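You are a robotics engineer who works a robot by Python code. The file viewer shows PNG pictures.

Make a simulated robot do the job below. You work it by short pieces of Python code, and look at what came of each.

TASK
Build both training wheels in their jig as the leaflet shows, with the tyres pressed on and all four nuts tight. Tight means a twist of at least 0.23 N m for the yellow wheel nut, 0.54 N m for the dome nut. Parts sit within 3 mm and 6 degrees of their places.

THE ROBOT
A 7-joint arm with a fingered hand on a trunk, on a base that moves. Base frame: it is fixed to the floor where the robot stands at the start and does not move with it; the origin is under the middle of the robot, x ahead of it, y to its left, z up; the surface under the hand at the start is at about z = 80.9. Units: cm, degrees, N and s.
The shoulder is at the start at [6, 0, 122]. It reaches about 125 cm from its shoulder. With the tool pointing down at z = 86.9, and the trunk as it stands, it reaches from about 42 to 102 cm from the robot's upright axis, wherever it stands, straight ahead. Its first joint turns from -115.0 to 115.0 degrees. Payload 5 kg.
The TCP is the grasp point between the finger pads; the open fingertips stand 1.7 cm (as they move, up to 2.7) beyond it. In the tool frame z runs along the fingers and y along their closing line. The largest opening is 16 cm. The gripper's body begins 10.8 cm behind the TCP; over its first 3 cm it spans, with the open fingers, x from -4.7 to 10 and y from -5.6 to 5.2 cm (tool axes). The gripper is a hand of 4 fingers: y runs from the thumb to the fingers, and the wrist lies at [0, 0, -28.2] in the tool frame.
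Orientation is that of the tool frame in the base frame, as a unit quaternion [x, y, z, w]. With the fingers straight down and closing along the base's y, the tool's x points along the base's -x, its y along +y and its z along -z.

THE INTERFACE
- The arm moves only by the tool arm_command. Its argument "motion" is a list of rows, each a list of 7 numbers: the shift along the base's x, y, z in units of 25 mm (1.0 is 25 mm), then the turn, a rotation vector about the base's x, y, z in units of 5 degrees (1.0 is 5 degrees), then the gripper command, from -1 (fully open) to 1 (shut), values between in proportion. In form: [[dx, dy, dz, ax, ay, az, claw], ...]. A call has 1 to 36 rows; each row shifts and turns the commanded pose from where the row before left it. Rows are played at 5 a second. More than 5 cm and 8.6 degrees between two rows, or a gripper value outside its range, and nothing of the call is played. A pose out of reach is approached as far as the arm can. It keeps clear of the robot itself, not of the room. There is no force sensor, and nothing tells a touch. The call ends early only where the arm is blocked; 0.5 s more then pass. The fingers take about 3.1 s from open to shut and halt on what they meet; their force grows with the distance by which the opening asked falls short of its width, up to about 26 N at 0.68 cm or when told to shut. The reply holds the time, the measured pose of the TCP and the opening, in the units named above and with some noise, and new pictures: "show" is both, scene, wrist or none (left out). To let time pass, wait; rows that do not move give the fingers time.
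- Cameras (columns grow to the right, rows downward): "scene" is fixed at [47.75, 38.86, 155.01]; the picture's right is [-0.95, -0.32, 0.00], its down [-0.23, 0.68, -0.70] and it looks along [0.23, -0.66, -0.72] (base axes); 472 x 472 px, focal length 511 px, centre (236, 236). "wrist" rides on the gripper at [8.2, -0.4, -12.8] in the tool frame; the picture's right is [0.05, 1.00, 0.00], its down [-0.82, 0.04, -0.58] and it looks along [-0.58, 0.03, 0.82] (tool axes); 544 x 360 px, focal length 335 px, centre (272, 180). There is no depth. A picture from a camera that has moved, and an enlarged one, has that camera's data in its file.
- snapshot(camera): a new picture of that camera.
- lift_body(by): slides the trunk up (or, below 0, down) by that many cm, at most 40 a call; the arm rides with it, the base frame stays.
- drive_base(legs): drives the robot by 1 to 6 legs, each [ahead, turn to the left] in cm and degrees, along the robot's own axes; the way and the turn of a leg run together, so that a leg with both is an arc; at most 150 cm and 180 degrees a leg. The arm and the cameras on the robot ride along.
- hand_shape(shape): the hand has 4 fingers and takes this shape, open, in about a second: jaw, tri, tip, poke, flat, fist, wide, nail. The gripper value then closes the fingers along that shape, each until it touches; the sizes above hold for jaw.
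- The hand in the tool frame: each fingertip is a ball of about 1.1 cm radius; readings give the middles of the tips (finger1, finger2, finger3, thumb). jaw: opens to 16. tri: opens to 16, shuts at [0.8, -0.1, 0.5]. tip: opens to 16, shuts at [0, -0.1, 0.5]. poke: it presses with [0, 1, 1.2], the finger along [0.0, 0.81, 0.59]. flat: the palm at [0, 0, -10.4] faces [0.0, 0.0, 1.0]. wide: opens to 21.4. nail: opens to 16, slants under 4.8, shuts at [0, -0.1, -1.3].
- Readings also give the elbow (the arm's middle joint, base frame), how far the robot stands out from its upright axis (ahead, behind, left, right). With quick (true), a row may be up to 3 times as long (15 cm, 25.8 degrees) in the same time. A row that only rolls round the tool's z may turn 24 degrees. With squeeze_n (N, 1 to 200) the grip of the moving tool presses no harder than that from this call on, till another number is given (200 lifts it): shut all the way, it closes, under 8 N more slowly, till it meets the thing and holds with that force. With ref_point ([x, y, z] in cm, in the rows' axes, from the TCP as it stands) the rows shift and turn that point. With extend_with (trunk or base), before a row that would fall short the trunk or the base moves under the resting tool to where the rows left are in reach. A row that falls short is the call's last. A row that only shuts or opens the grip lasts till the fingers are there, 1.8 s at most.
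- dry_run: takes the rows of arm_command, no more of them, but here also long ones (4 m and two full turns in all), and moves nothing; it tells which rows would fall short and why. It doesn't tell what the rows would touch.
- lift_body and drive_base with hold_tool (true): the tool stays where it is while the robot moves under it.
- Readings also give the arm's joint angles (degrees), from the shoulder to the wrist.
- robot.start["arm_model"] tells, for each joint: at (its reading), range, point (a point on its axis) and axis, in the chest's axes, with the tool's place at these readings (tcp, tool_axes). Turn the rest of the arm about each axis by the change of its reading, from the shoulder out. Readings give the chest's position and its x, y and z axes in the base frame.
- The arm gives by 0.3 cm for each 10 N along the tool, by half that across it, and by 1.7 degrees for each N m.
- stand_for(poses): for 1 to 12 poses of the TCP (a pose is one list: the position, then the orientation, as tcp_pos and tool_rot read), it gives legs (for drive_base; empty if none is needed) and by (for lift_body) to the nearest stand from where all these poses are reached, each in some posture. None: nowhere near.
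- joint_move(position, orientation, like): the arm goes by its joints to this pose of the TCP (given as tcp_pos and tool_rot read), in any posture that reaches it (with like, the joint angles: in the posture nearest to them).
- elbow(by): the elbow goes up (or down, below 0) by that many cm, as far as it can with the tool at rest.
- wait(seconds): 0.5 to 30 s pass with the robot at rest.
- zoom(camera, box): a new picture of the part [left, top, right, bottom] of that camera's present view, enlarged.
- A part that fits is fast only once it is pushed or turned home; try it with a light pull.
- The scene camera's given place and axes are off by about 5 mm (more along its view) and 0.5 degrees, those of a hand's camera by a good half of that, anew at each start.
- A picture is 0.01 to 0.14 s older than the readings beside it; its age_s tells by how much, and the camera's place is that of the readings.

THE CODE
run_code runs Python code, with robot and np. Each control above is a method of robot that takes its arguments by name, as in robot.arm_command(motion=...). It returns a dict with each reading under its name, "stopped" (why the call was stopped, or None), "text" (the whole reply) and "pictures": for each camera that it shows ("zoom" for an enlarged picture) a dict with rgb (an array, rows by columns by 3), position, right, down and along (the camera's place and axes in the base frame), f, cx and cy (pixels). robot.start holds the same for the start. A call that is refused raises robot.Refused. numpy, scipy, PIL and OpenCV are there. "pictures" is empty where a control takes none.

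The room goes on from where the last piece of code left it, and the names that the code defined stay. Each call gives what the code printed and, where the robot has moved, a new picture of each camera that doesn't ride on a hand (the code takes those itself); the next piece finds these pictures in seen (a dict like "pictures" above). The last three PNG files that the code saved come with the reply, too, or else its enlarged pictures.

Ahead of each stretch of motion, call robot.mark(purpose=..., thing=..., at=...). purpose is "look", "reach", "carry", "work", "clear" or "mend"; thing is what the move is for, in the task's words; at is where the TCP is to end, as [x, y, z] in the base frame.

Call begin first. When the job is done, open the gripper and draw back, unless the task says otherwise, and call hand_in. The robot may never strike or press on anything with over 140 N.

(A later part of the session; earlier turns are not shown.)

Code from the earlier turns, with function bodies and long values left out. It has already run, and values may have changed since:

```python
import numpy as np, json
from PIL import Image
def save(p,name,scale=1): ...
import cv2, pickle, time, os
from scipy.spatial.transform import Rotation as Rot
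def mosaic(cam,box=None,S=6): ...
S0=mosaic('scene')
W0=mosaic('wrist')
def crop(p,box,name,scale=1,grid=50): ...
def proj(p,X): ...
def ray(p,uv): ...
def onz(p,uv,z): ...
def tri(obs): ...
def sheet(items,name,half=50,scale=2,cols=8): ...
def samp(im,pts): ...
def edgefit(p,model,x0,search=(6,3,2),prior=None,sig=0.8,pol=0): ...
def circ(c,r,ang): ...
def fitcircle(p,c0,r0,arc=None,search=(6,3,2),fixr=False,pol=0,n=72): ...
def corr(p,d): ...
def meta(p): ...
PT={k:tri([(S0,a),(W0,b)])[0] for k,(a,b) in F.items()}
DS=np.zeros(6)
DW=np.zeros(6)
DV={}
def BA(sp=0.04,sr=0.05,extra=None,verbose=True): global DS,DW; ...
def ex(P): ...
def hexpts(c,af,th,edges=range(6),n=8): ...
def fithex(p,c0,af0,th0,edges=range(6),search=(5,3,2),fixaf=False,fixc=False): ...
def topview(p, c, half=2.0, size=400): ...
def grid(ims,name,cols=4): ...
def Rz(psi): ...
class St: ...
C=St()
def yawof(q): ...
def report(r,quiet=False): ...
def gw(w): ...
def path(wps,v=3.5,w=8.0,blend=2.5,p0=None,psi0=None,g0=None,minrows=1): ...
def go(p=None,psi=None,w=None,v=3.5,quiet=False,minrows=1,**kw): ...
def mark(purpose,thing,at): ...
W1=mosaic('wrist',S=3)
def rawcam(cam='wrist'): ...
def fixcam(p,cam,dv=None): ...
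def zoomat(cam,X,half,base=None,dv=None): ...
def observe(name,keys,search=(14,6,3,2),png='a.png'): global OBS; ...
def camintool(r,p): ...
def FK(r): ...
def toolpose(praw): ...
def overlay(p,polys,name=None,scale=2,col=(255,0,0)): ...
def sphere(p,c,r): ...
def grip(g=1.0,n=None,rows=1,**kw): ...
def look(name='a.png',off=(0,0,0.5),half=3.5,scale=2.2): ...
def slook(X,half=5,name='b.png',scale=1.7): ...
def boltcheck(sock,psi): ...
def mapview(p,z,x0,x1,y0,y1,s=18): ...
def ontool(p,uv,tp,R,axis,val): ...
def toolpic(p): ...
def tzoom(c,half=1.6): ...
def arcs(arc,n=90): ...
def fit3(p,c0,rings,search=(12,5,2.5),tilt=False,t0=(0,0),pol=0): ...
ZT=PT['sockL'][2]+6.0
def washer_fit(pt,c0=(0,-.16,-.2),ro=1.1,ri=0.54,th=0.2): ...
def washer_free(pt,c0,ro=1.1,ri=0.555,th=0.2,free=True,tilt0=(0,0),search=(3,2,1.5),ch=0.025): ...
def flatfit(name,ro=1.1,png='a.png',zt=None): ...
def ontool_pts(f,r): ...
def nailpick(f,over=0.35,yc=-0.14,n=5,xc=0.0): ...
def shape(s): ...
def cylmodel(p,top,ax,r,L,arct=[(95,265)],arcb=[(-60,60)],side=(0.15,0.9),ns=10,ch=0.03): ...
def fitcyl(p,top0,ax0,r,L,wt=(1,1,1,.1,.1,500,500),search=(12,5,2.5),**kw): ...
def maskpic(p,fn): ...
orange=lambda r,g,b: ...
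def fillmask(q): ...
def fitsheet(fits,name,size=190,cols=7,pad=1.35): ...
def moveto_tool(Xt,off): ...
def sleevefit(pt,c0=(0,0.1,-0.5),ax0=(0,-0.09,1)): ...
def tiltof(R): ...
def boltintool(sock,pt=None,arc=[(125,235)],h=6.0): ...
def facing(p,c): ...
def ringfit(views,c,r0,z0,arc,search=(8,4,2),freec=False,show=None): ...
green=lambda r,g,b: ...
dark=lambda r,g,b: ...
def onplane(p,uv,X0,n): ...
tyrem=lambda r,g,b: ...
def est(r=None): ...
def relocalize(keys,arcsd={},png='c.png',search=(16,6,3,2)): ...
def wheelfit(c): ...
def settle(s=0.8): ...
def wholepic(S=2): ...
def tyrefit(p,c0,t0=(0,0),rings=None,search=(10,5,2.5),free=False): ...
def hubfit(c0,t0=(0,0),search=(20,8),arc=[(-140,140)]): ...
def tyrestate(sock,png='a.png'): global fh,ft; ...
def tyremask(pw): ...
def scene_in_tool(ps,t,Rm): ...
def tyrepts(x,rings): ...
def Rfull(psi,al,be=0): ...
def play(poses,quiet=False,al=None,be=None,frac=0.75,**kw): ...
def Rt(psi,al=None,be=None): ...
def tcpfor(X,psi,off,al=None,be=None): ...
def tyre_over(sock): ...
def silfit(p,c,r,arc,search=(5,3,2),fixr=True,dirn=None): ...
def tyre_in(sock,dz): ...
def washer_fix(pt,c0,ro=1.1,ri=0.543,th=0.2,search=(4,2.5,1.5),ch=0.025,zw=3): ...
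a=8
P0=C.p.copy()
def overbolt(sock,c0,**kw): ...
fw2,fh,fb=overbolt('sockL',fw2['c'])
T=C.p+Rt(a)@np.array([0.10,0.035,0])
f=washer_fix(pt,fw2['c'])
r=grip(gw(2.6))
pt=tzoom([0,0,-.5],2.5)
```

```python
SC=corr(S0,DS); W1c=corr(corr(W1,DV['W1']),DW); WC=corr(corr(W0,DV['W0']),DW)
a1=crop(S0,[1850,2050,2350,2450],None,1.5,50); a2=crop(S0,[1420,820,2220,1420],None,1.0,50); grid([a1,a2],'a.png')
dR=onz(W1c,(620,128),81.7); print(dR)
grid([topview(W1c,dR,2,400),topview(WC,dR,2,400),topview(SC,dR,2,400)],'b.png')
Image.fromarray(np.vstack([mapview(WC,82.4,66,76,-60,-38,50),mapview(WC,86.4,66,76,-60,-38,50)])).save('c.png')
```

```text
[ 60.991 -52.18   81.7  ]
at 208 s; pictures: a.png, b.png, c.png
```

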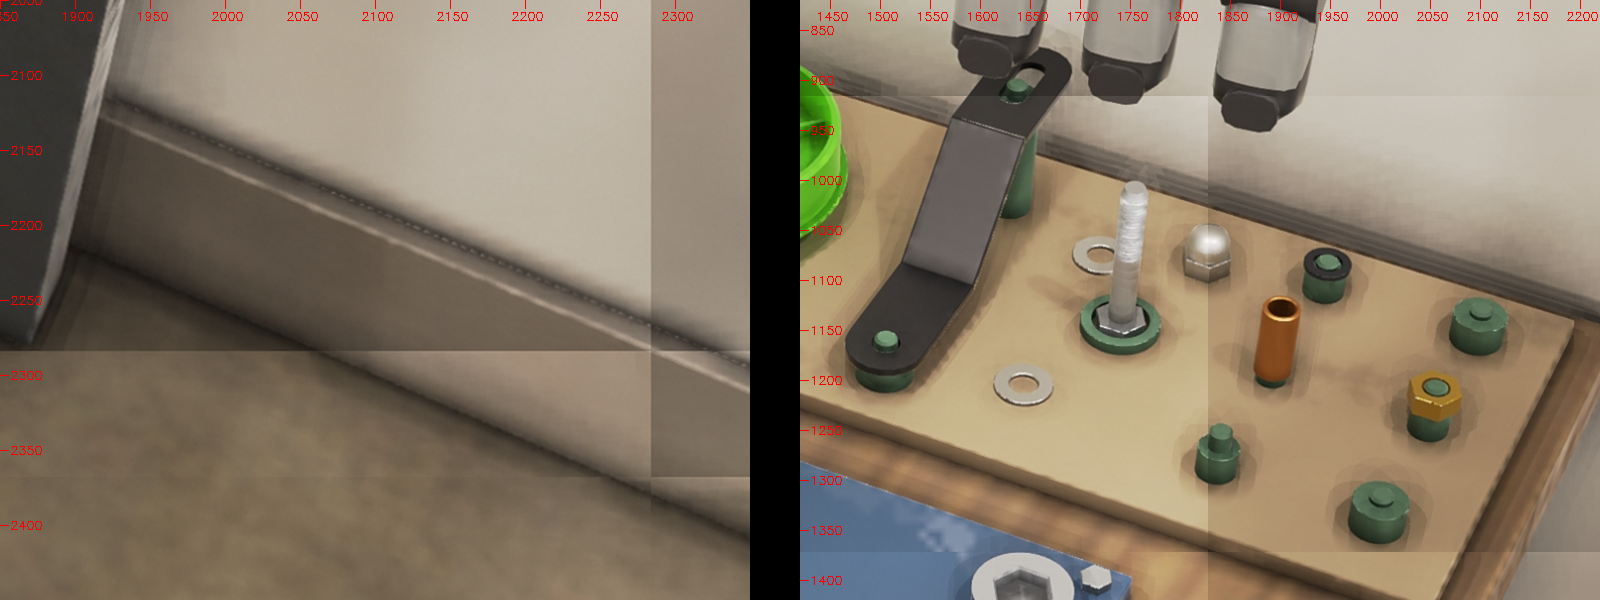

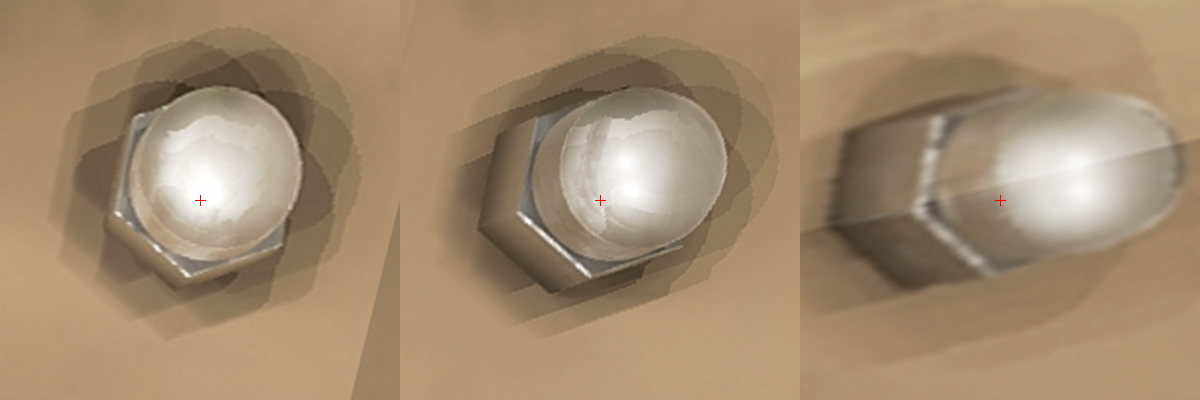

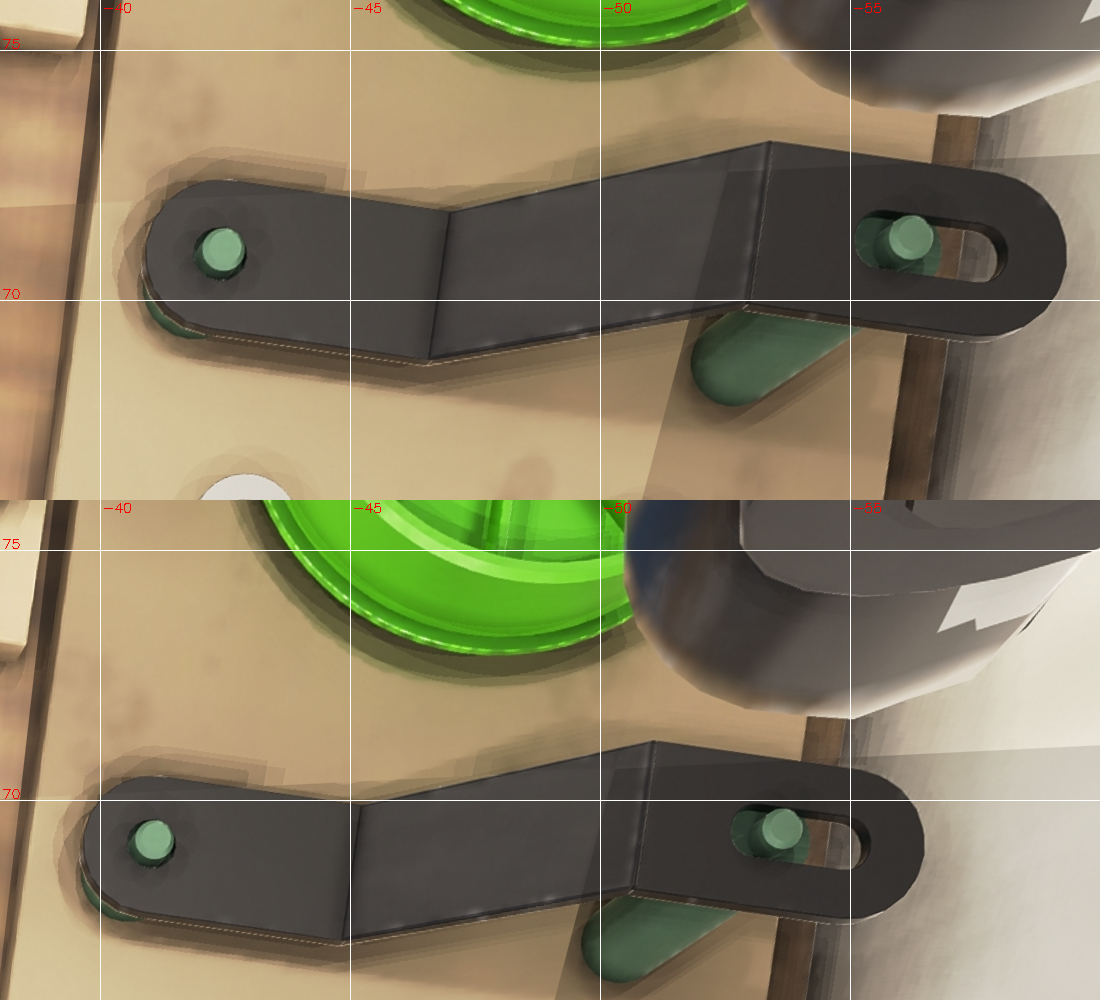

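```python
O=(PT['sockL']+PT['sockR'])/2; O[2]=0
ang=np.degrees(np.arctan2(*(PT['sockL']-PT['sockR'])[1::-1]))-90; U=np.array([np.cos(np.radians(ang)),np.sin(np.radians(ang)),0]); V=np.array([-U[1],U[0],0]); print(ang)
b1=onz(SC,(1900,2213),0); b2=onz(SC,(2350,2408),0); print('skirt v',(b1-O)@V,(b2-O)@V)
t1=onplane(SC,(2350,2311),b2,V); print('skirt top',t1[2],'wall v',(onz(SC,(2350,2294),t1[2])-O)@V,'table edge v',(np.array([68.783,-58.346,0])-O)@V, 'wR2 v',(PT['wR2']-O)@V)
kR=onz(SC,(1946,1084),82.35); yR=onz(SC,(2055,1207),82.9); print(kR,yR,onz(SC,(2098,1141),82.1),onz(SC,(1999,1320),82.1))
PT['kR']=kR; PT['yR']=yR; PT['dR']=np.array([61.17,-52.2,81.7]); PT['dL']=np.array([70.3,4.55,81.7]); PT['yL']=np.array([73.65,3.7,81.7])
WALLV=-36.5
def sd_cyl(P,c,r,z0,z1):
    d=np.stack([np.linalg.norm(P[:,:2]-np.array(c)[:2],axis=1)-r,np.maximum(z0-P[:,2],P[:,2]-z1)],1); return np.linalg.norm(np.maximum(d,0),axis=1)+np.minimum(d.max(1),0)
def sd_box(P,lo,hi):
    Q=np.stack([(P-O)@U,(P-O)@V,P[:,2]],1); d=np.maximum(np.array(lo)-Q,Q-np.array(hi)); return np.linalg.norm(np.maximum(d,0),axis=1)+np.minimum(d.max(1),0)
def sd_bracket(P,hole,dirn,ztop):
    d=np.r_[dirn[:2],0]/np.linalg.norm(dirn[:2]); n=np.array([-d[1],d[0],0]); s=(P-np.r_[hole[:2],0])@d; w=np.abs((P-np.r_[hole[:2],0])@n); z=P[:,2]-(ztop-.15)
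    pts=np.array([[0,0],[4.45,0],[8.55,4],[12.7,4]]); best=np.full(len(P),1e9)
    for i,(A,B) in enumerate(zip(pts[:-1],pts[1:])):
        e=B-A; t=np.clip(((s-A[0])*e[0]+(z-A[1])*e[1])/(e@e),0,1); ds=s-(A[0]+t*e[0]); dz=z-(A[1]+t*e[1])
        if i==1: dist=np.sqrt(np.maximum(w-1.5,0)**2+np.maximum(np.hypot(ds,dz)-.15,0)**2)
        else:
            out=(s<0) if i==0 else (s>12.7)
            lat=np.where(out,np.maximum(np.hypot(ds,w)-1.5,0),np.hypot(ds,np.maximum(w-1.5,0))); dist=np.hypot(lat,np.maximum(np.abs(dz)-.15,0))
        best=np.minimum(best,dist)
    return best
brLhi=np.array([77.52,4.0,86.65]); uc=(np.array([77.07,10.58,0])-O)
OBST={'ringR':lambda P:sd_cyl(P,(63.37,-47.7),1.5,80,81.4),'ringL':lambda P:sd_cyl(P,(70.19,0.15),1.5,80,81.4),
'dR':lambda P:sd_cyl(P,PT['dR'],0.95,80,82.8),'dL':lambda P:sd_cyl(P,PT['dL'],0.95,80,82.8),'yL':lambda P:sd_cyl(P,PT['yL'],.95,80,81.75),
'yR':lambda P:sd_cyl(P,PT['yR'],.95,80,82.95),'kR':lambda P:sd_cyl(P,PT['kR'],.92,80,82.5),'kL':lambda P:sd_cyl(P,PT['kL'],.92,80,81.15),
'pegkL':lambda P:sd_cyl(P,(65.15,6.45),.83,80,82.4),
'brR':lambda P:sd_bracket(P,PT['brRlo'],-V,82.4),'brL':lambda P:sd_bracket(P,PT['brLlo'],V,82.4),
'supR':lambda P:np.minimum(sd_cyl(P,PT['brRhi'],.85,80,86.7),sd_cyl(P,PT['brRlo'],1.2,80,82.2)),'supL':lambda P:np.minimum(sd_cyl(P,brLhi,.85,80,86.7),sd_cyl(P,PT['brLlo'],1.2,80,82.2)),
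'wheelL':lambda P:np.minimum(sd_cyl(P,PT['sockL'],6.3,83.2,85.8),sd_cyl(P,PT['sockL'],.9,80,89.1)),'wheelR':lambda P:np.minimum(sd_cyl(P,PT['sockR'],6.3,83.2,85.8),sd_cyl(P,PT['sockR'],.9,80,89.1)),
'socks':lambda P:np.minimum(sd_cyl(P,PT['sockL'],1.7,80,83.3),sd_cyl(P,PT['sockR'],1.7,80,83.3)),
'posts':lambda P:np.minimum(sd_cyl(P,PT['postL'],.9,80,92.1),sd_cyl(P,PT['postR'],.9,80,92.1)),
'plate':lambda P:sd_box(P,(-2.4,-12.1,79),(13.8,12.1,81.3)),
'wall':lambda P:(P-O)@V-WALLV,'upright':lambda P:sd_box(P,(uc@U,uc@V,0),(uc@U+4,uc@V+4,200)),'board':lambda P:sd_box(P,(uc@U,uc@V,97),(uc@U+45,uc@V+80,104))}
PEGS={'pgR1':(PT['pgR1'],.75,82.9),'pgL1':(PT['pgL1'],.75,82.9),'pgL2':(PT['pgL2'],1.0,82.3),'pgL3':(PT['pgL3'],.75,82.95),'pgL4':(PT['wL2'],1.0,82.3),'slpL':((64.25,.96),.6,82.9),'slpR':((57.42,-46.8),.6,82.9),
'pgR2':(onz(SC,(2098,1141),82.1),1.0,82.3),'pgR3':(onz(SC,(1999,1320),82.1),1.0,82.3)}
for k,(c,rr,zt) in PEGS.items(): OBST[k]=(lambda P,c=c,rr=rr,zt=zt:sd_cyl(P,c,rr,80,zt))
def ik2(M,D,L1,L2,sgn):
    d=np.linalg.norm(D-M); d=min(d,L1+L2-1e-6); e=(D-M)/np.linalg.norm(D-M); a_=(L1**2-L2**2+d*d)/(2*d); h=np.sqrt(max(L1**2-a_**2,0)); n=np.array([e[1],-e[0]])*sgn
    return M+a_*e+h*n
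def handpts(shape,w,creep=False):
    S=[]
    def chain(x,pts,rs,nm):
        for (A,B),(ra,rb) in zip(zip(pts[:-1],pts[1:]),zip(rs[:-1],rs[1:])):
            for t in np.linspace(0,1,6): q=A+(B-A)*t; S.append((x,q[0],q[1],ra+(rb-ra)*t,nm))
    M=np.array([3.5,-11.2]); MT=np.array([-3.7,-11.3])
    sl=np.radians(22 if shape=='nail' else 48); tz=-1.22 if shape=='nail' else 0.58
    def finger(x,y):
        t=np.array([y,tz]); D=t+2.7*np.array([np.cos(sl),-np.sin(sl)]); chain(x,[t,D,ik2(M,D,6.33,4.16,1),M],[1.1,1.2,1.3,1.3],'mid' if x==0 else 'outer')
    finger(0,w/2+1.08)
    t=np.array([-(w/2+1.28),tz-.18]); D=t+2.75*np.array([-np.cos(sl),-np.sin(sl)]); chain(0,[t,D,ik2(MT,D,6.33,4.05,-1),MT],[1.25,1.38,1.6,1.7],'thumb')
    for x in (-3,3):
        if shape=='jaw': finger(x,w/2+1.08)
        else:
            chain(x,[np.array([12.4,-1.45]),M],[1.1,1.25],'idle'); chain(x,[np.array([12.4,-1.45]),np.array([8,-6.3])],[1.1,1.2],'idle')
            if creep: chain(x,[np.array([10.,0.25]),np.array([7.7,-6.3])],[1.1,1.2],'creep')
    for z in (-12,-14.5,-17):
        for x in (-3.2,0,3.2):
            for y in (-4.0,3.7): S.append((x,y,z,1.6,'palm'))
    for x in (6,8.5): S.append((x,-.4,-13.3,1.8,'cam'))
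    for z in (-20,-24,-28,-32): S.append((0,0,z,4.2 if z>-25 else 6.5,'wrist'))
    return np.array([s[:4] for s in S]),[s[4] for s in S]
def clearance(T,psi,shape,w,al=0,be=0,skip=(),creep=False,lifts=(0,1,2,3.5,5,7,10),top=3):
    H,nm=handpts(shape,w,creep); P0=H[:,:3]@Rt(psi,al,be).T+T; P=np.vstack([P0+[0,0,l] for l in lifts]); rr=np.tile(H[:,3],len(lifts)); out=[]
    for k,f in OBST.items():
        if k in skip: continue
        d=f(P)-rr; i=d.argmin(); out.append((round(float(d[i]),2),k,nm[i%len(H)]))
    return sorted(out)[:top]
print('wR2')
for psi in list(range(-260,60,10)):
    T=tcpfor(np.r_[PT['wR2'][:2],80.75],psi,[0,-.14,0],0,0); c=clearance(T,psi,'nail',2.4)
    if c[0][0]>-1.2: print(psi,c)
```

```text
-8.1339055713226
skirt v -33.578385596322676 -33.529314508658786
skirt top 8.90138270169075 wall v -34.49305178233325 table edge v -33.92617266268523 wR2 v -27.69460332415746
[ 56.687 -52.249  82.35 ] [ 51.527 -46.025  82.9  ] [ 50.727 -51.146  82.1  ] [ 52.348 -40.442  82.1  ]
wR2
-60 [(-1.18, 'brR', 'mid'), (-0.9, 'dR', 'thumb'), (0.81, 'supR', 'idle')]
-40 [(-0.92, 'brR', 'mid'), (0.03, 'supR', 'idle'), (0.34, 'dR', 'thumb')]
-30 [(-0.1, 'brR', 'mid'), (0.64, 'supR', 'idle'), (0.78, 'wall', 'thumb')]
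-20 [(-0.54, 'brR', 'idle'), (-0.24, 'supR', 'idle'), (0.43, 'wall', 'thumb')]
-10 [(-0.2, 'brR', 'idle'), (0.08, 'ringR', 'mid'), (0.14, 'supR', 'idle')]
0 [(-0.23, 'ringR', 'mid'), (0.31, 'wheelR', 'idle'), (0.36, 'wall', 'thumb')]
10 [(-0.38, 'ringR', 'mid'), (0.18, 'pgR1', 'idle'), (0.52, 'brR', 'thumb')]
30 [(-1.06, 'brR', 'thumb'), (-0.46, 'ringR', 'mid'), (0.34, 'pgR1', 'idle')]
at 208 s; pictures: none, as the robot has not moved
```

```python
WALLV=-34.5
def sd_mats(P): return np.minimum(np.minimum(sd_box(P,(-11.9,-31.9,79),(27,-15.8,80.9)),sd_box(P,(-11.9,15.6,79),(27,32.1,80.9))),sd_box(P,(-13.3,-33.9,76),(56,33.9,80.1)))
def clearance(T,psi,shape,w,al=0,be=0,skip=(),creep=False,lifts=(0,1,2,3.5,5,7,10),top=3,along=False):
    H,nm=handpts(shape,w,creep); Rm=Rt(psi,al,be); P0=H[:,:3]@Rm.T+T; up=-Rm[:,2] if along else np.array([0,0,1.])
    P=np.vstack([P0+up*l for l in lifts]); rr=np.tile(H[:,3],len(lifts)); out=[]
    for k,f in OBST.items():
        if k in skip: continue
        d=f(P)-rr; i=d.argmin(); out.append((round(float(d[i]),2),k,nm[i%len(H)]))
    idl=np.array([n=='idle' for n in nm])
    if idl.any(): out.append((round(float((sd_mats(P0[idl])-H[idl,3]).min()),2),'mat','idle'))
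    return sorted(out)[:top]
res_=[]
for psi in range(-270,62,4):
  for al in (-4,-2,0,2):
    for be in (-15,-10,-5,0,5,10,15):
        T=tcpfor(np.r_[PT['wR2'][:2],80.9],psi,[0,-.14,-.1],al,be); c=clearance(T,psi,'nail',2.0,al,be,lifts=(0,2,5))
        res_.append((c[0][0],psi,al,be,c))
res_.sort(key=lambda x:-x[0])
for x in res_[:14]: print(x[1:])
```

```text
(-38, -2, -15, [(-0.15, 'wall', 'thumb'), (-0.05, 'brR', 'mid'), (0.01, 'dR', 'thumb')])
(-34, 0, -15, [(-0.28, 'wall', 'thumb'), (-0.14, 'mat', 'idle'), (0.2, 'brR', 'mid')])
(-42, -4, -15, [(-0.29, 'brR', 'mid'), (-0.2, 'dR', 'thumb'), (0.02, 'wall', 'thumb')])
(-34, 2, -15, [(-0.29, 'mat', 'idle'), (-0.08, 'wall', 'thumb'), (0.15, 'brR', 'mid')])
(-38, 0, -15, [(-0.3, 'mat', 'idle'), (-0.11, 'brR', 'mid'), (-0.01, 'dR', 'thumb')])
(-34, 2, -10, [(-0.3, 'wall', 'thumb'), (-0.23, 'mat', 'idle'), (-0.04, 'brR', 'mid')])
(-38, 0, -10, [(-0.31, 'brR', 'mid'), (-0.21, 'wall', 'thumb'), (-0.11, 'mat', 'idle')])
(-38, -4, -15, [(-0.33, 'wall', 'thumb'), (0.0, 'brR', 'mid'), (0.03, 'dR', 'thumb')])
(-30, 2, -15, [(-0.37, 'wall', 'thumb'), (-0.21, 'mat', 'idle'), (0.14, 'brR', 'idle')])
(-38, -2, -10, [(-0.39, 'wall', 'thumb'), (-0.22, 'brR', 'mid'), (0.15, 'dR', 'thumb')])
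(-38, 2, -10, [(-0.41, 'mat', 'idle'), (-0.4, 'brR', 'mid'), (-0.02, 'wall', 'thumb')])
(-42, -4, -10, [(-0.45, 'brR', 'mid'), (-0.24, 'wall', 'thumb'), (-0.06, 'dR', 'thumb')])
(-34, -2, -15, [(-0.47, 'wall', 'thumb'), (0.15, 'mat', 'idle'), (0.23, 'dR', 'thumb')])
(-34, 0, -10, [(-0.49, 'wall', 'thumb'), (0.02, 'mat', 'idle'), (0.03, 'brR', 'mid')])
at 208 s; pictures: none, as the robot has not moved
```

```python
t0=time.time()
def best_pose(X,shape='nail',w=2.4,psis=range(-270,62,6),skip=(),z=80.8,al=0,be=0):
    b=(-9,)
    for psi in psis:
        T=tcpfor(np.r_[X[:2],z],psi,[0,-.14,0],al,be); c=clearance(T,psi,shape,w,al,be,lifts=(0,2.5,6),skip=skip,top=3)
        c=[k for k in c if k[1]!='mat']
        if c[0][0]>b[0]: b=(c[0][0],psi,c[0][1:])
    return b
print('wR2 uv',(PT['wR2']-O)@U,(PT['wR2']-O)@V,'ring',(np.array([63.37,-47.7,0])-O)@U,(np.array([63.37,-47.7,0])-O)@V,'dome',(PT['dR']-O)@U,(PT['dR']-O)@V)
for v_ in (-26.5,-25.5,-24.5,-23,-21.5,-20,-18.5):
    row=[]
    for u_ in (-1,0.5,2,3.5,5,5.8):
        X=O+U*u_+V*v_
        if np.linalg.norm(X[:2]-[63.37,-47.7])<2.6: row.append('    ring   '); continue
        b=best_pose(X); row.append(f'{b[0]:5.2f}@{b[1]:4d} ')
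    print(v_,''.join(row))
print(time.time()-t0)
```

```text
wR2 uv 5.248411642060556 -27.69460332415746 ring 3.004141434988461 -24.153139810322408 dome 1.4629650094419169 -28.91914182724808
-26.5 -0.82@ -12 -1.01@ -60     ring       ring   -0.02@ -30 -0.26@ -24 
-25.5 -0.34@-252 -0.45@-252     ring       ring       ring   -0.02@ -24 
-24.5 -0.29@-252     ring       ring       ring       ring   -0.15@ -24 
-23 -0.18@  42 -0.30@ -54     ring       ring       ring   -0.34@ -30 
-21.5  0.59@-270  0.32@-270 -0.02@ -90 -0.37@ -66 -0.45@ -42 -0.32@ -30 
-20  0.48@-258  0.43@-258  0.37@ -84  0.03@-228 -0.18@-198  0.02@-204 
-18.5 -0.49@  48 -0.17@ -66  0.26@-252  0.18@-222 -0.15@ -42 -0.15@ -36 
2.980677366256714
at 208 s; pictures: none, as the robot has not moved
```

```python
p1=toolpic(rawcam()); Rm=Rfull(-7.8,0,0).as_matrix(); t=np.array([80.72,-50.05,88.35])
pp=dict(p1); pp.update(position=t+Rm@p1['position'],right=Rm@p1['right'],down=Rm@p1['down'],along=Rm@p1['along'])
tc=onz(pp,np.array([372,727])/2.2,80.1); print('table corner uv',(tc-O)@U,(tc-O)@V)
for uv in ((358,750),(346,788)):
    for du in (0.6,1.5):
        X=onplane(pp,np.array(uv)/2.2,tc+U*du,U); print(uv,du,(X-O)@V,X[2])
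# scene: room corner bearing
ds=ray(SC,(790,250)); d=np.r_[ds[:2],0]; 
for v_ in (-34.5,-35,-36):
    s=(v_-(SC['position']-O)@V)/(d@V); print('scene corner u at v',v_,(SC['position']+d*s-O)@U)
crop(S0,[600,0,1100,800],'a.png',1.2,50)
res_=[]
for psi in range(-120,40,6):
  for al in (-4,0,4,8):
    for be in (-30,-20,-10,0,10):
        H,nm=handpts('tip',0.0); Rm=Rt(psi,al,be); tipsz=[(Rm@H[i,:3])[2]-H[i,3] for i in (0,18)]; i=(0,18)[int(np.argmin(tipsz))]
        T=np.r_[PT['wR2'][:2],81.0+H[i,3]]-Rm@H[i,:3]; c=clearance(T,psi,'tip',0.0,al,be,lifts=(0,2,5))
        res_.append((c[0][0],psi,al,be,'finger' if i==0 else 'thumb',c))
res_.sort(key=lambda x:-x[0])
for x in res_[:10]: print(x[1:])
```

```text
table corner uv 48.494204568497956 -33.89669755413891
(358, 750) 0.6 -34.45002888396212 80.9918978137795
(358, 750) 1.5 -34.696482463078446 80.49865669755012
(346, 788) 0.6 -34.53014675606693 82.88920943482688
(346, 788) 1.5 -34.7785678836488 82.44256282330107
scene corner u at v -34.5 49.63127845977016
scene corner u at v -35 50.02667317931516
scene corner u at v -36 50.81746261840519
(-24, -4, -10, 'thumb', [(0.71, 'wheelR', 'idle'), (0.77, 'ringR', 'mid'), (0.91, 'wall', 'wrist')])
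(-30, -4, -10, 'thumb', [(0.6, 'brR', 'mid'), (0.86, 'dR', 'thumb'), (0.99, 'ringR', 'mid')])
(-30, -4, -20, 'thumb', [(0.56, 'dR', 'thumb'), (0.9, 'brR', 'mid'), (1.01, 'ringR', 'mid')])
(-24, -4, -20, 'thumb', [(0.47, 'wheelR', 'idle'), (0.72, 'dR', 'thumb'), (0.79, 'ringR', 'mid')])
(-36, -4, -20, 'thumb', [(0.43, 'dR', 'thumb'), (0.49, 'brR', 'mid'), (1.24, 'ringR', 'mid')])
(-30, 0, -30, 'finger', [(0.33, 'dR', 'thumb'), (0.36, 'mat', 'idle'), (0.48, 'wall', 'thumb')])
(-24, -4, -30, 'thumb', [(0.33, 'wheelR', 'idle'), (0.38, 'dR', 'thumb'), (0.79, 'ringR', 'mid')])
(-30, -4, -30, 'thumb', [(0.24, 'dR', 'thumb'), (0.99, 'brR', 'mid'), (1.02, 'ringR', 'mid')])
(-36, 0, -20, 'finger', [(0.21, 'dR', 'thumb'), (0.4, 'brR', 'idle'), (0.6, 'wall', 'thumb')])
(-30, 4, -20, 'finger', [(0.2, 'mat', 'idle'), (0.52, 'dR', 'thumb'), (0.55, 'wall', 'thumb')])
at 208 s; pictures: a.png
```

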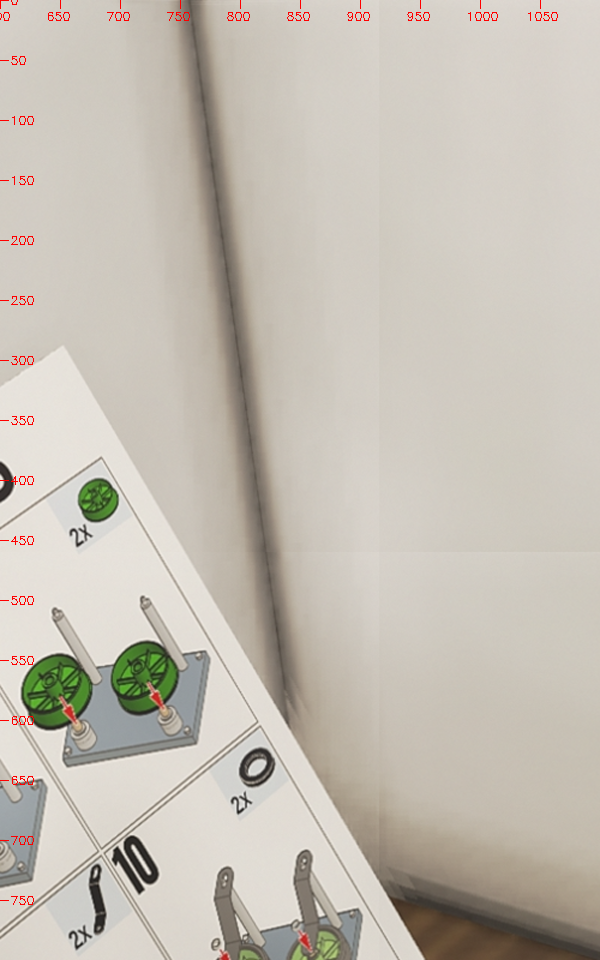

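```python
WALLV=-34.62
res_=[]
for psi in range(-46,-24,2):
  for al in (-3,-2,-1,0,1,2):
    for be in (-22,-18,-15,-12,-9):
        T=tcpfor(np.r_[PT['wR2'][:2],80.9],psi,[0.15,-.14,-.1],al,be); c=clearance(T,psi,'nail',1.95,al,be,lifts=(0,1,2,5),top=4)
        res_.append((c[0][0],psi,al,be,c))
res_.sort(key=lambda x:-x[0])
for x in res_[:16]: print(x[1:])
p1=zoomat('wrist',toolpose(rawcam())[0]+Rt(C.psi)@np.array([0,-6,-4]),4.5); q=toolpic(p1)
H,nm=handpts('nail',2.5); idx=[i for i,n in enumerate(nm) if n in('thumb',)]
overlay(q,[sphere(q,H[i,:3],H[i,3]) for i in (idx[0],idx[5],idx[11])],'a.png',2);
p1=zoomat('wrist',toolpose(rawcam())[0]+Rt(C.psi)@np.array([0,5,-3]),4.5); q=toolpic(p1)
overlay(q,[sphere(q,H[i,:3],H[i,3]) for i in (0,5,11)],'b.png',2);
```

```text
(-38, -3, -18, [(-0.04, 'brR', 'mid'), (-0.04, 'wall', 'thumb'), (0.08, 'dR', 'thumb'), (0.08, 'mat', 'idle')])
(-36, -3, -22, [(-0.04, 'mat', 'idle'), (-0.03, 'wall', 'thumb'), (0.08, 'dR', 'thumb'), (0.25, 'brR', 'mid')])
(-38, -3, -22, [(-0.1, 'mat', 'idle'), (-0.03, 'dR', 'thumb'), (0.08, 'brR', 'idle'), (0.15, 'wall', 'thumb')])
(-38, -2, -18, [(-0.11, 'mat', 'idle'), (-0.07, 'brR', 'mid'), (0.05, 'wall', 'thumb'), (0.06, 'dR', 'thumb')])
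(-36, -2, -18, [(-0.12, 'wall', 'thumb'), (-0.04, 'mat', 'idle'), (0.08, 'brR', 'mid'), (0.18, 'dR', 'thumb')])
(-34, -2, -22, [(-0.12, 'mat', 'idle'), (-0.11, 'wall', 'thumb'), (0.18, 'dR', 'thumb'), (0.37, 'brR', 'mid')])
(-36, -1, -15, [(-0.16, 'wall', 'thumb'), (-0.09, 'mat', 'idle'), (-0.05, 'brR', 'mid'), (0.25, 'dR', 'thumb')])
(-38, -2, -15, [(-0.17, 'brR', 'mid'), (-0.09, 'wall', 'thumb'), (0.02, 'mat', 'idle'), (0.15, 'dR', 'thumb')])
(-38, -3, -15, [(-0.18, 'wall', 'thumb'), (-0.14, 'brR', 'mid'), (0.16, 'dR', 'thumb'), (0.22, 'mat', 'idle')])
(-34, -1, -18, [(-0.18, 'wall', 'thumb'), (-0.13, 'mat', 'idle'), (0.21, 'brR', 'mid'), (0.28, 'dR', 'thumb')])
(-32, -1, -22, [(-0.18, 'wall', 'thumb'), (-0.16, 'mat', 'idle'), (0.27, 'dR', 'thumb'), (0.49, 'brR', 'mid')])
(-38, -1, -15, [(-0.19, 'brR', 'mid'), (-0.16, 'mat', 'idle'), (-0.0, 'wall', 'thumb'), (0.14, 'dR', 'thumb')])
(-36, -2, -22, [(-0.19, 'mat', 'idle'), (0.06, 'wall', 'thumb'), (0.07, 'dR', 'thumb'), (0.21, 'brR', 'mid')])
(-36, -1, -18, [(-0.2, 'mat', 'idle'), (-0.02, 'wall', 'thumb'), (0.05, 'brR', 'mid'), (0.16, 'dR', 'thumb')])
(-36, 0, -12, [(-0.2, 'wall', 'thumb'), (-0.18, 'brR', 'mid'), (-0.14, 'mat', 'idle'), (0.33, 'dR', 'thumb')])
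(-36, -3, -18, [(-0.21, 'wall', 'thumb'), (0.11, 'brR', 'mid'), (0.13, 'mat', 'idle'), (0.19, 'dR', 'thumb')])
at 208 s; pictures: a.png, b.png
```

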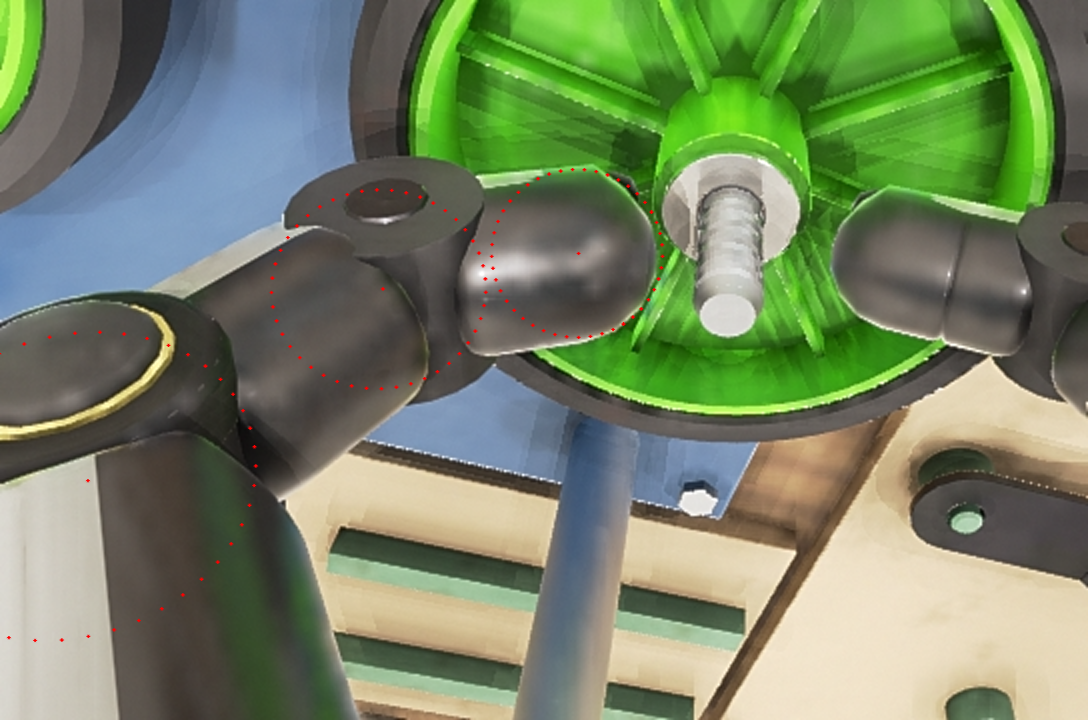

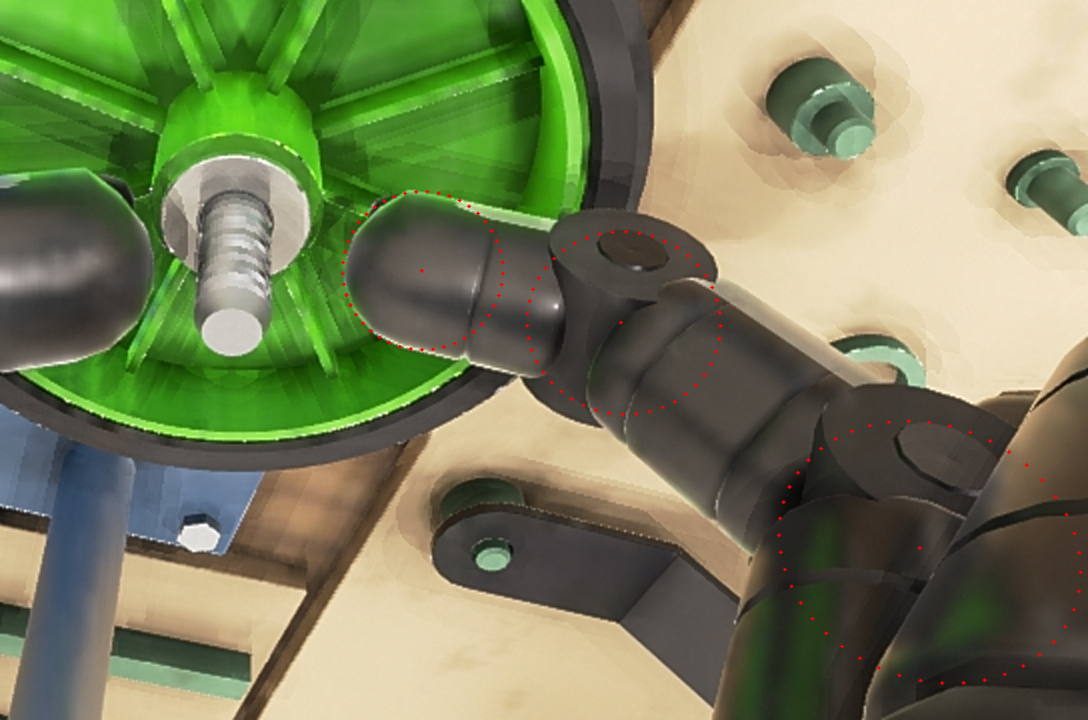

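```python
import inspect
p=zoomat('scene',[66,-24,81],36); save(p,'b.png',2)
p=zoomat('scene',[61,-48,81],11); save(p,'c.png',2)
```

```text
at 208 s; pictures: b.png, c.png
```

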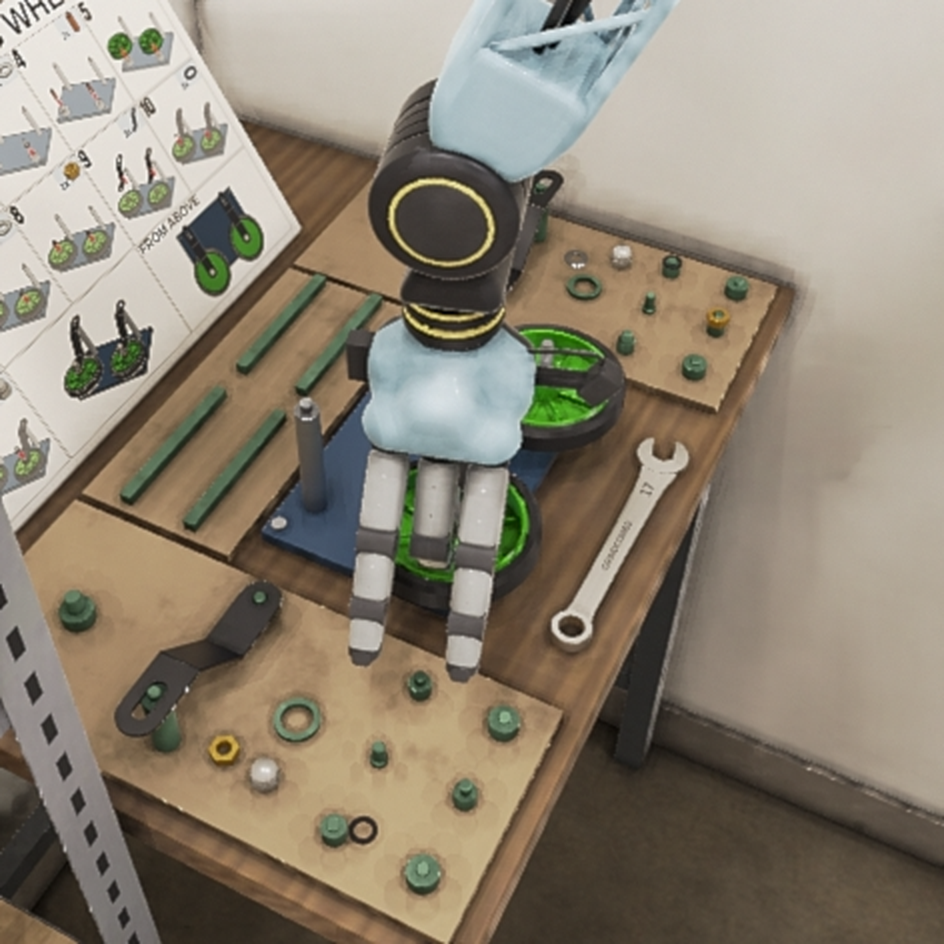

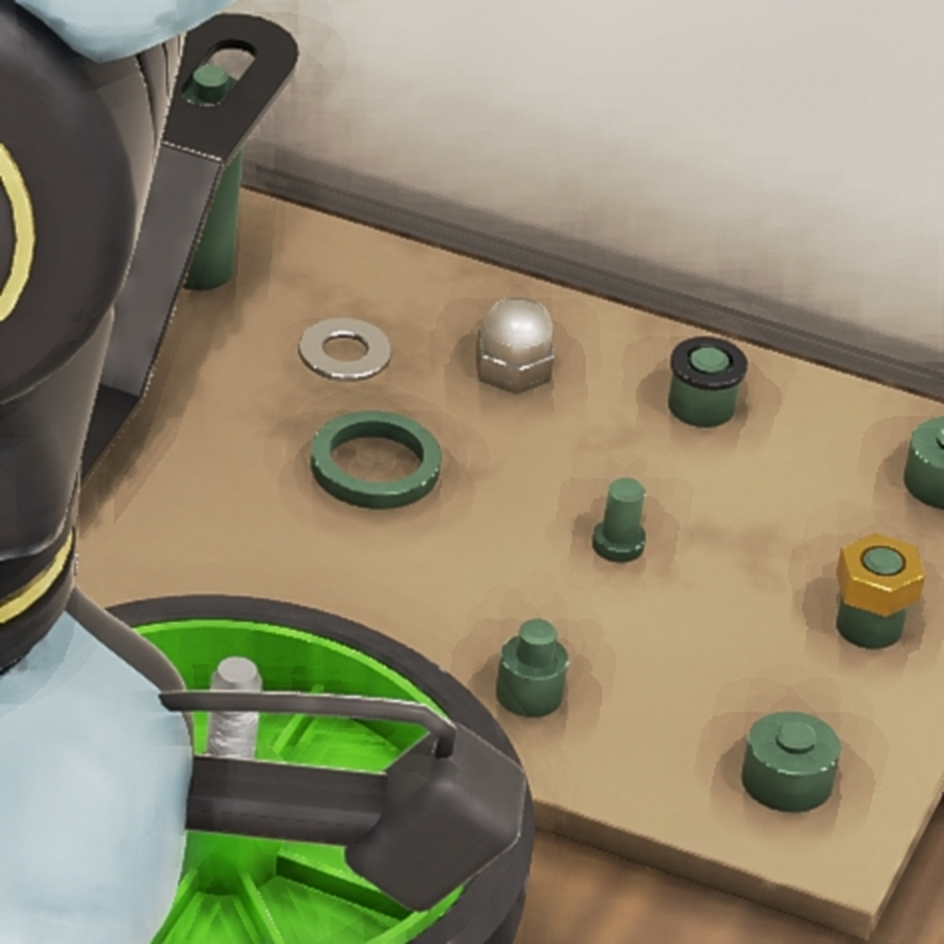

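```python
X=PT['wR2'].copy()
res=[]
for psi in range(-50,-24,2):
  for al in (-5,-4,-3,-2,-1,0):
    for be in (-10,-14,-18,-22,-26):
      for xo in (0,0.15,0.3):
        Rm=Rt(psi,al,be); 
        T=np.r_[X[:2],80.9]-Rm@np.array([xo,-0.14,-0.1])
        c=clearance(T,psi,'nail',1.95,al,be,skip=('wheelL',),lifts=(0,1,2,3.5),top=4,along=True)
        res.append((c[0][0],psi,al,be,xo,c))
res.sort(key=lambda r:-r[0])
for r in res[:12]: print(r)
```

```text
(-0.07, -38, -2, -14, 0, [(-0.07, 'brR', 'mid'), (-0.07, 'wall', 'thumb'), (-0.05, 'dR', 'thumb'), (0.07, 'mat', 'idle')])
(-0.09, -38, -3, -18, 0.15, [(-0.09, 'dR', 'thumb'), (-0.04, 'brR', 'mid'), (-0.04, 'wall', 'thumb'), (0.08, 'mat', 'idle')])
(-0.1, -36, -3, -22, 0.3, [(-0.1, 'wall', 'thumb'), (-0.03, 'mat', 'idle'), (-0.02, 'dR', 'thumb'), (0.12, 'brR', 'mid')])
(-0.11, -38, -2, -18, 0.15, [(-0.11, 'mat', 'idle'), (-0.07, 'brR', 'mid'), (-0.07, 'dR', 'thumb'), (0.05, 'wall', 'thumb')])
(-0.11, -38, -1, -14, 0, [(-0.11, 'mat', 'idle'), (-0.1, 'brR', 'mid'), (-0.04, 'dR', 'thumb'), (0.02, 'wall', 'thumb')])
(-0.12, -38, -3, -22, 0.3, [(-0.12, 'dR', 'thumb'), (-0.09, 'mat', 'idle'), (-0.04, 'brR', 'idle'), (0.07, 'wall', 'thumb')])
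(-0.12, -36, -2, -18, 0.15, [(-0.12, 'wall', 'thumb'), (-0.04, 'mat', 'idle'), (0.01, 'dR', 'thumb'), (0.08, 'brR', 'mid')])
(-0.12, -34, -3, -26, 0.3, [(-0.12, 'mat', 'idle'), (-0.11, 'wall', 'thumb'), (-0.1, 'dR', 'thumb'), (0.41, 'brR', 'mid')])
(-0.12, -34, -2, -22, 0.15, [(-0.12, 'mat', 'idle'), (-0.11, 'wall', 'thumb'), (-0.07, 'dR', 'thumb'), (0.37, 'brR', 'mid')])
(-0.12, -34, -1, -18, 0, [(-0.12, 'wall', 'thumb'), (-0.1, 'mat', 'idle'), (-0.04, 'dR', 'thumb'), (0.33, 'brR', 'mid')])
(-0.13, -38, -5, -22, 0.3, [(-0.13, 'dR', 'thumb'), (-0.11, 'wall', 'thumb'), (0.04, 'brR', 'mid'), (0.29, 'mat', 'idle')])
(-0.13, -38, -4, -18, 0.15, [(-0.13, 'wall', 'thumb'), (-0.1, 'dR', 'thumb'), (-0.01, 'brR', 'mid'), (0.27, 'mat', 'idle')])
at 208 s; pictures: none, as the robot has not moved
```

```python
def pathcheck(poses,shp,al=None,be=None,frac=0.75,skip=(),creep=False,top=2,wmin=0):
    n=len(poses); t0=np.array([C.al,C.be]); t1=np.array([C.al if al is None else al,C.be if be is None else be],float); out=[]
    for k,(q,a,g) in enumerate(poses):
        nt=t0+(t1-t0)*min(1,(k+1)/max(1,int(n*frac)))
        c=clearance(np.array(q),a,shp,max(wmin,8*(1-g)),nt[0],nt[1],skip=skip,creep=creep,lifts=(0,),top=top); out.append(c)
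        print(k,np.round(q,1),round(a),nt.round(1),c)
    return out
psi,al,be=-38,-2.5,-16
Rm=Rt(psi,al,be); Tg=np.r_[PT['wR2'][:2],80.9]-Rm@np.array([0.08,-0.14,-0.1]); ax=Rm[:,2]
print(Tg,ax)
H=Tg-ax*4.0
wp=[([C.p[0],C.p[1],95.5],8,C.g),(Tg-ax*14.5+[0,1.5,0],psi,gw(2.0)),(Tg-ax*7,psi,gw(2.0)),(H,psi,gw(2.0))]
P1=path(wp,v=3.5,blend=3.5)
_=pathcheck(P1,'nail',al,be,frac=0.65)
```

```text
[ 65.261 -51.474  80.832] [ 0.244 -0.136 -0.96 ]
0 [ 64.8 -15.2  87.9] 8 [-0.2 -1.5] [(0.24, 'wheelL', 'thumb'), (4.83, 'socks', 'thumb')]
1 [ 64.8 -15.2  91.2] 8 [-0.5 -2.9] [(2.54, 'wheelL', 'thumb'), (7.88, 'wheelR', 'thumb')]
2 [ 64.8 -15.9  94.3] 7 [-0.7 -4.4] [(5.47, 'wheelL', 'mid'), (9.61, 'posts', 'thumb')]
3 [ 64.5 -18.8  95.4] 3 [-0.9 -5.8] [(6.48, 'wheelL', 'mid'), (9.55, 'wheelR', 'thumb')]
4 [ 64.2 -22.1  95.3] -2 [-1.1 -7.3] [(7.16, 'wheelL', 'mid'), (7.82, 'wheelR', 'thumb')]
5 [ 63.9 -25.3  95.3] -6 [-1.4 -8.7] [(6.71, 'wheelR', 'thumb'), (6.98, 'wheelL', 'idle')]
6 [ 63.6 -28.5  95.2] -11 [ -1.6 -10.2] [(6.16, 'wheelR', 'thumb'), (6.37, 'wheelL', 'idle')]
7 [ 63.3 -31.8  95.1] -15 [ -1.8 -11.6] [(6.26, 'wheelR', 'mid'), (6.73, 'wheelL', 'idle')]
8 [ 63.  -35.   95.1] -20 [ -2.  -13.1] [(6.17, 'wheelR', 'mid'), (8.23, 'wheelL', 'idle')]
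9 [ 62.7 -38.3  95. ] -24 [ -2.3 -14.5] [(6.48, 'posts', 'idle'), (7.07, 'wheelR', 'mid')]
10 [ 62.3 -41.5  94.9] -29 [ -2.5 -16. ] [(5.03, 'posts', 'idle'), (6.27, 'wheelR', 'idle')]
11 [ 62.  -44.8  94.8] -33 [ -2.5 -16. ] [(5.27, 'posts', 'idle'), (5.72, 'wall', 'thumb')]
12 [ 62.1 -47.8  93.7] -37 [ -2.5 -16. ] [(3.08, 'wall', 'thumb'), (6.08, 'posts', 'idle')]
13 [ 62.7 -49.3  90.9] -38 [ -2.5 -16. ] [(1.69, 'wall', 'thumb'), (5.37, 'wheelR', 'idle')]
14 [ 63.5 -50.3  87.9] -38 [ -2.5 -16. ] [(0.79, 'wall', 'thumb'), (3.28, 'wheelR', 'idle')]
15 [ 64.  -50.8  85.8] -38 [ -2.5 -16. ] [(0.45, 'wall', 'thumb'), (2.54, 'brR', 'mid')]
16 [ 64.3 -50.9  84.7] -38 [ -2.5 -16. ] [(0.33, 'wall', 'thumb'), (1.91, 'brR', 'mid')]
at 208 s; pictures: none, as the robot has not moved
```

```python
H=Tg-ax*3.5+0.45*V
wp=[([C.p[0],C.p[1],95.0],8,C.g),(Tg-ax*14+[0,1.5,0],psi,gw(2.1)),(Tg-ax*7+0.6*V,psi,gw(2.1)),(H,psi,gw(2.1))]
mark('reach','flat washer (right, step 7)',Tg)
r=play(path(wp,v=3.5,blend=3.5),al=al,be=be,frac=0.65)
print(r['fingertips']); est()
p=wholepic(2); save(p,'a.png',1)
slook(PT['wR2']+[0,-2,5],10,'b.png',2)
```

```text
t=211.7 cmd=[ 64.472 -50.553  84.193] psi=-38.0 err=[-0.132 -0.067  0.107] dpsi=-0.08 tilt=[ -7.82 -13.98] w=2.2 j=[49.6, 53.4, 10.2, 96.4, -14.9, 15.4, -82.7] 
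[[3.03, 12.39, -1.56], [0.0, 2.07, -1.27], [-2.98, 12.18, -1.21], [-0.01, -2.38, -1.45]]
reading [-0.132 -0.067  0.107] cam [-0.09  -0.082  0.213] fk [ 0.018 -0.041  0.208]
at 212 s; pictures: scene, a.png, b.png
```

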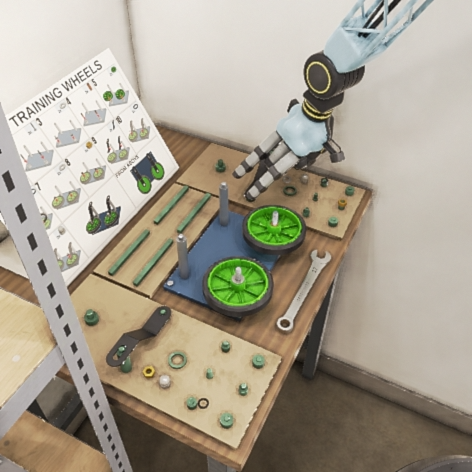

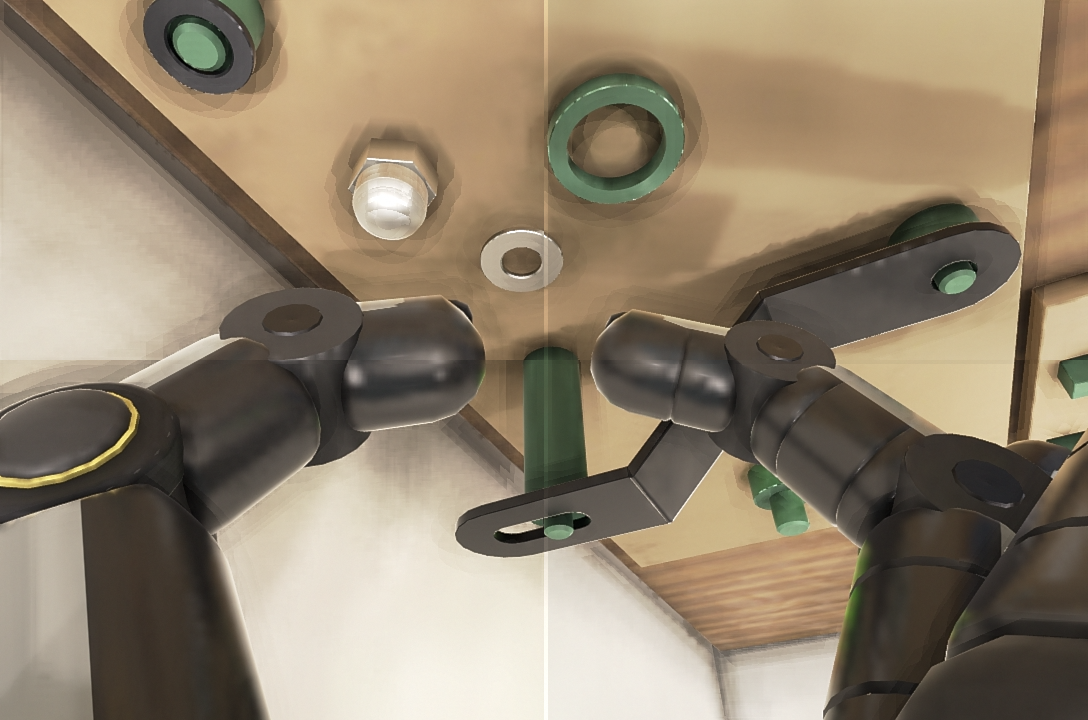

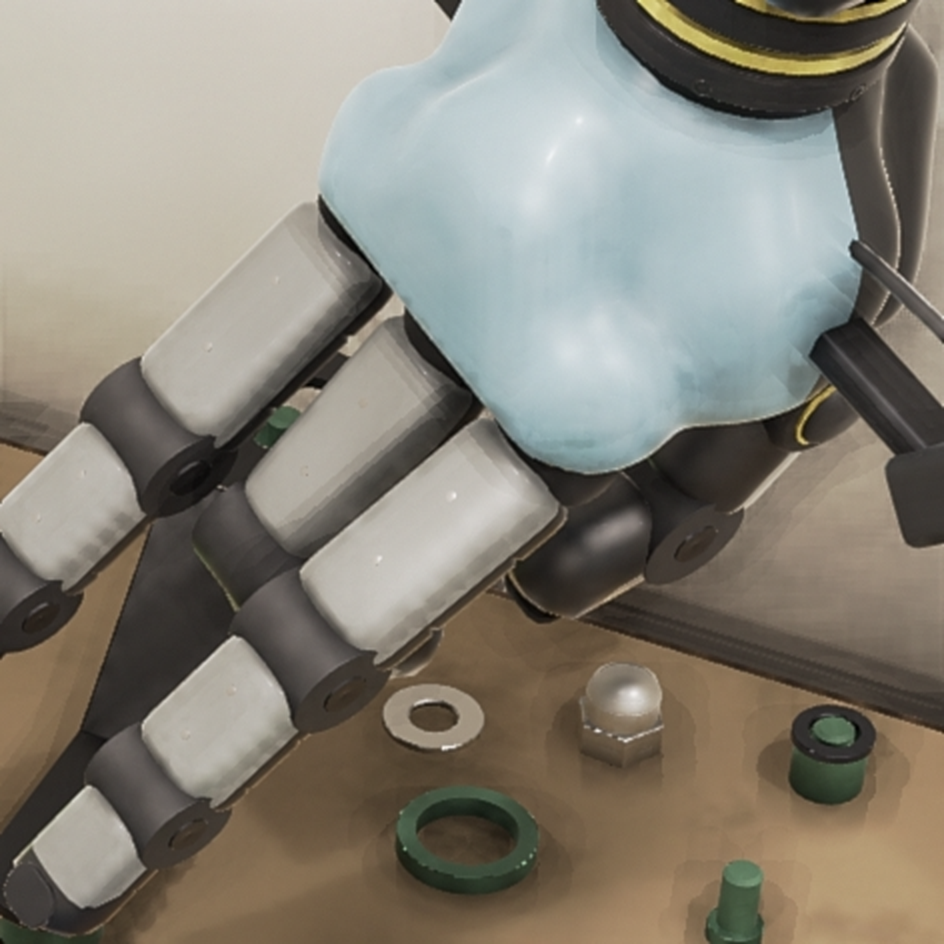

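```python
def tiltfit(X,rings,half=2.2,search=(14,6,3,2)):
    base=rawcam(); tp,R=toolpose(base); c0=R.T@(np.array(X)-tp); t0=tiltof(R)
    pt=tzoom(c0,half); f=fit3(pt,c0,rings,search=search,t0=t0); f['pred']=c0; f['R']=R; f['tp']=tp; f['W']=tp+R@f['c']
    print('tool',f['c'],'pred',c0,'base',f['W'],'rms',round(f['rms'],2),'t0',np.round(t0,1)); return f
fw=tiltfit(PT['wR2'],[(1.1,0.02,[(100,260),(-60,60)]),(0.543,0.02,[(-70,70)])])
fk=tiltfit(PT['kR'],[(0.92,0.02,[(90,270)])],search=(25,10,4,2))
fr=tiltfit([63.37,-47.7,81.4],[(1.5,0.0,[(90,270)])],search=(25,10,4,2))
fitsheet([('w',fw),('k',fk),('r',fr)],'a.png',450,pad=1.4)
pt=tzoom([0,0,0],2.6); save(pt,'c.png',2)
```

```text
tool [-0.105 -0.472  3.281] pred [-0.16  -0.407  3.452] base [ 64.968 -51.519  81.264] rms 0.21 t0 [ 2.4 15.8]
tool [ 3.636 -9.286  7.648] pred [ 5.411 -6.053  0.33 ] base [ 57.83  -56.863  75.675] rms 0.44 t0 [ 2.4 15.8]
tool [3.449 1.532 2.004] pred [3.339 1.582 2.242] base [ 63.198 -47.641  81.597] rms 0.22 t0 [ 2.4 15.8]
at 212 s; pictures: a.png, c.png
```

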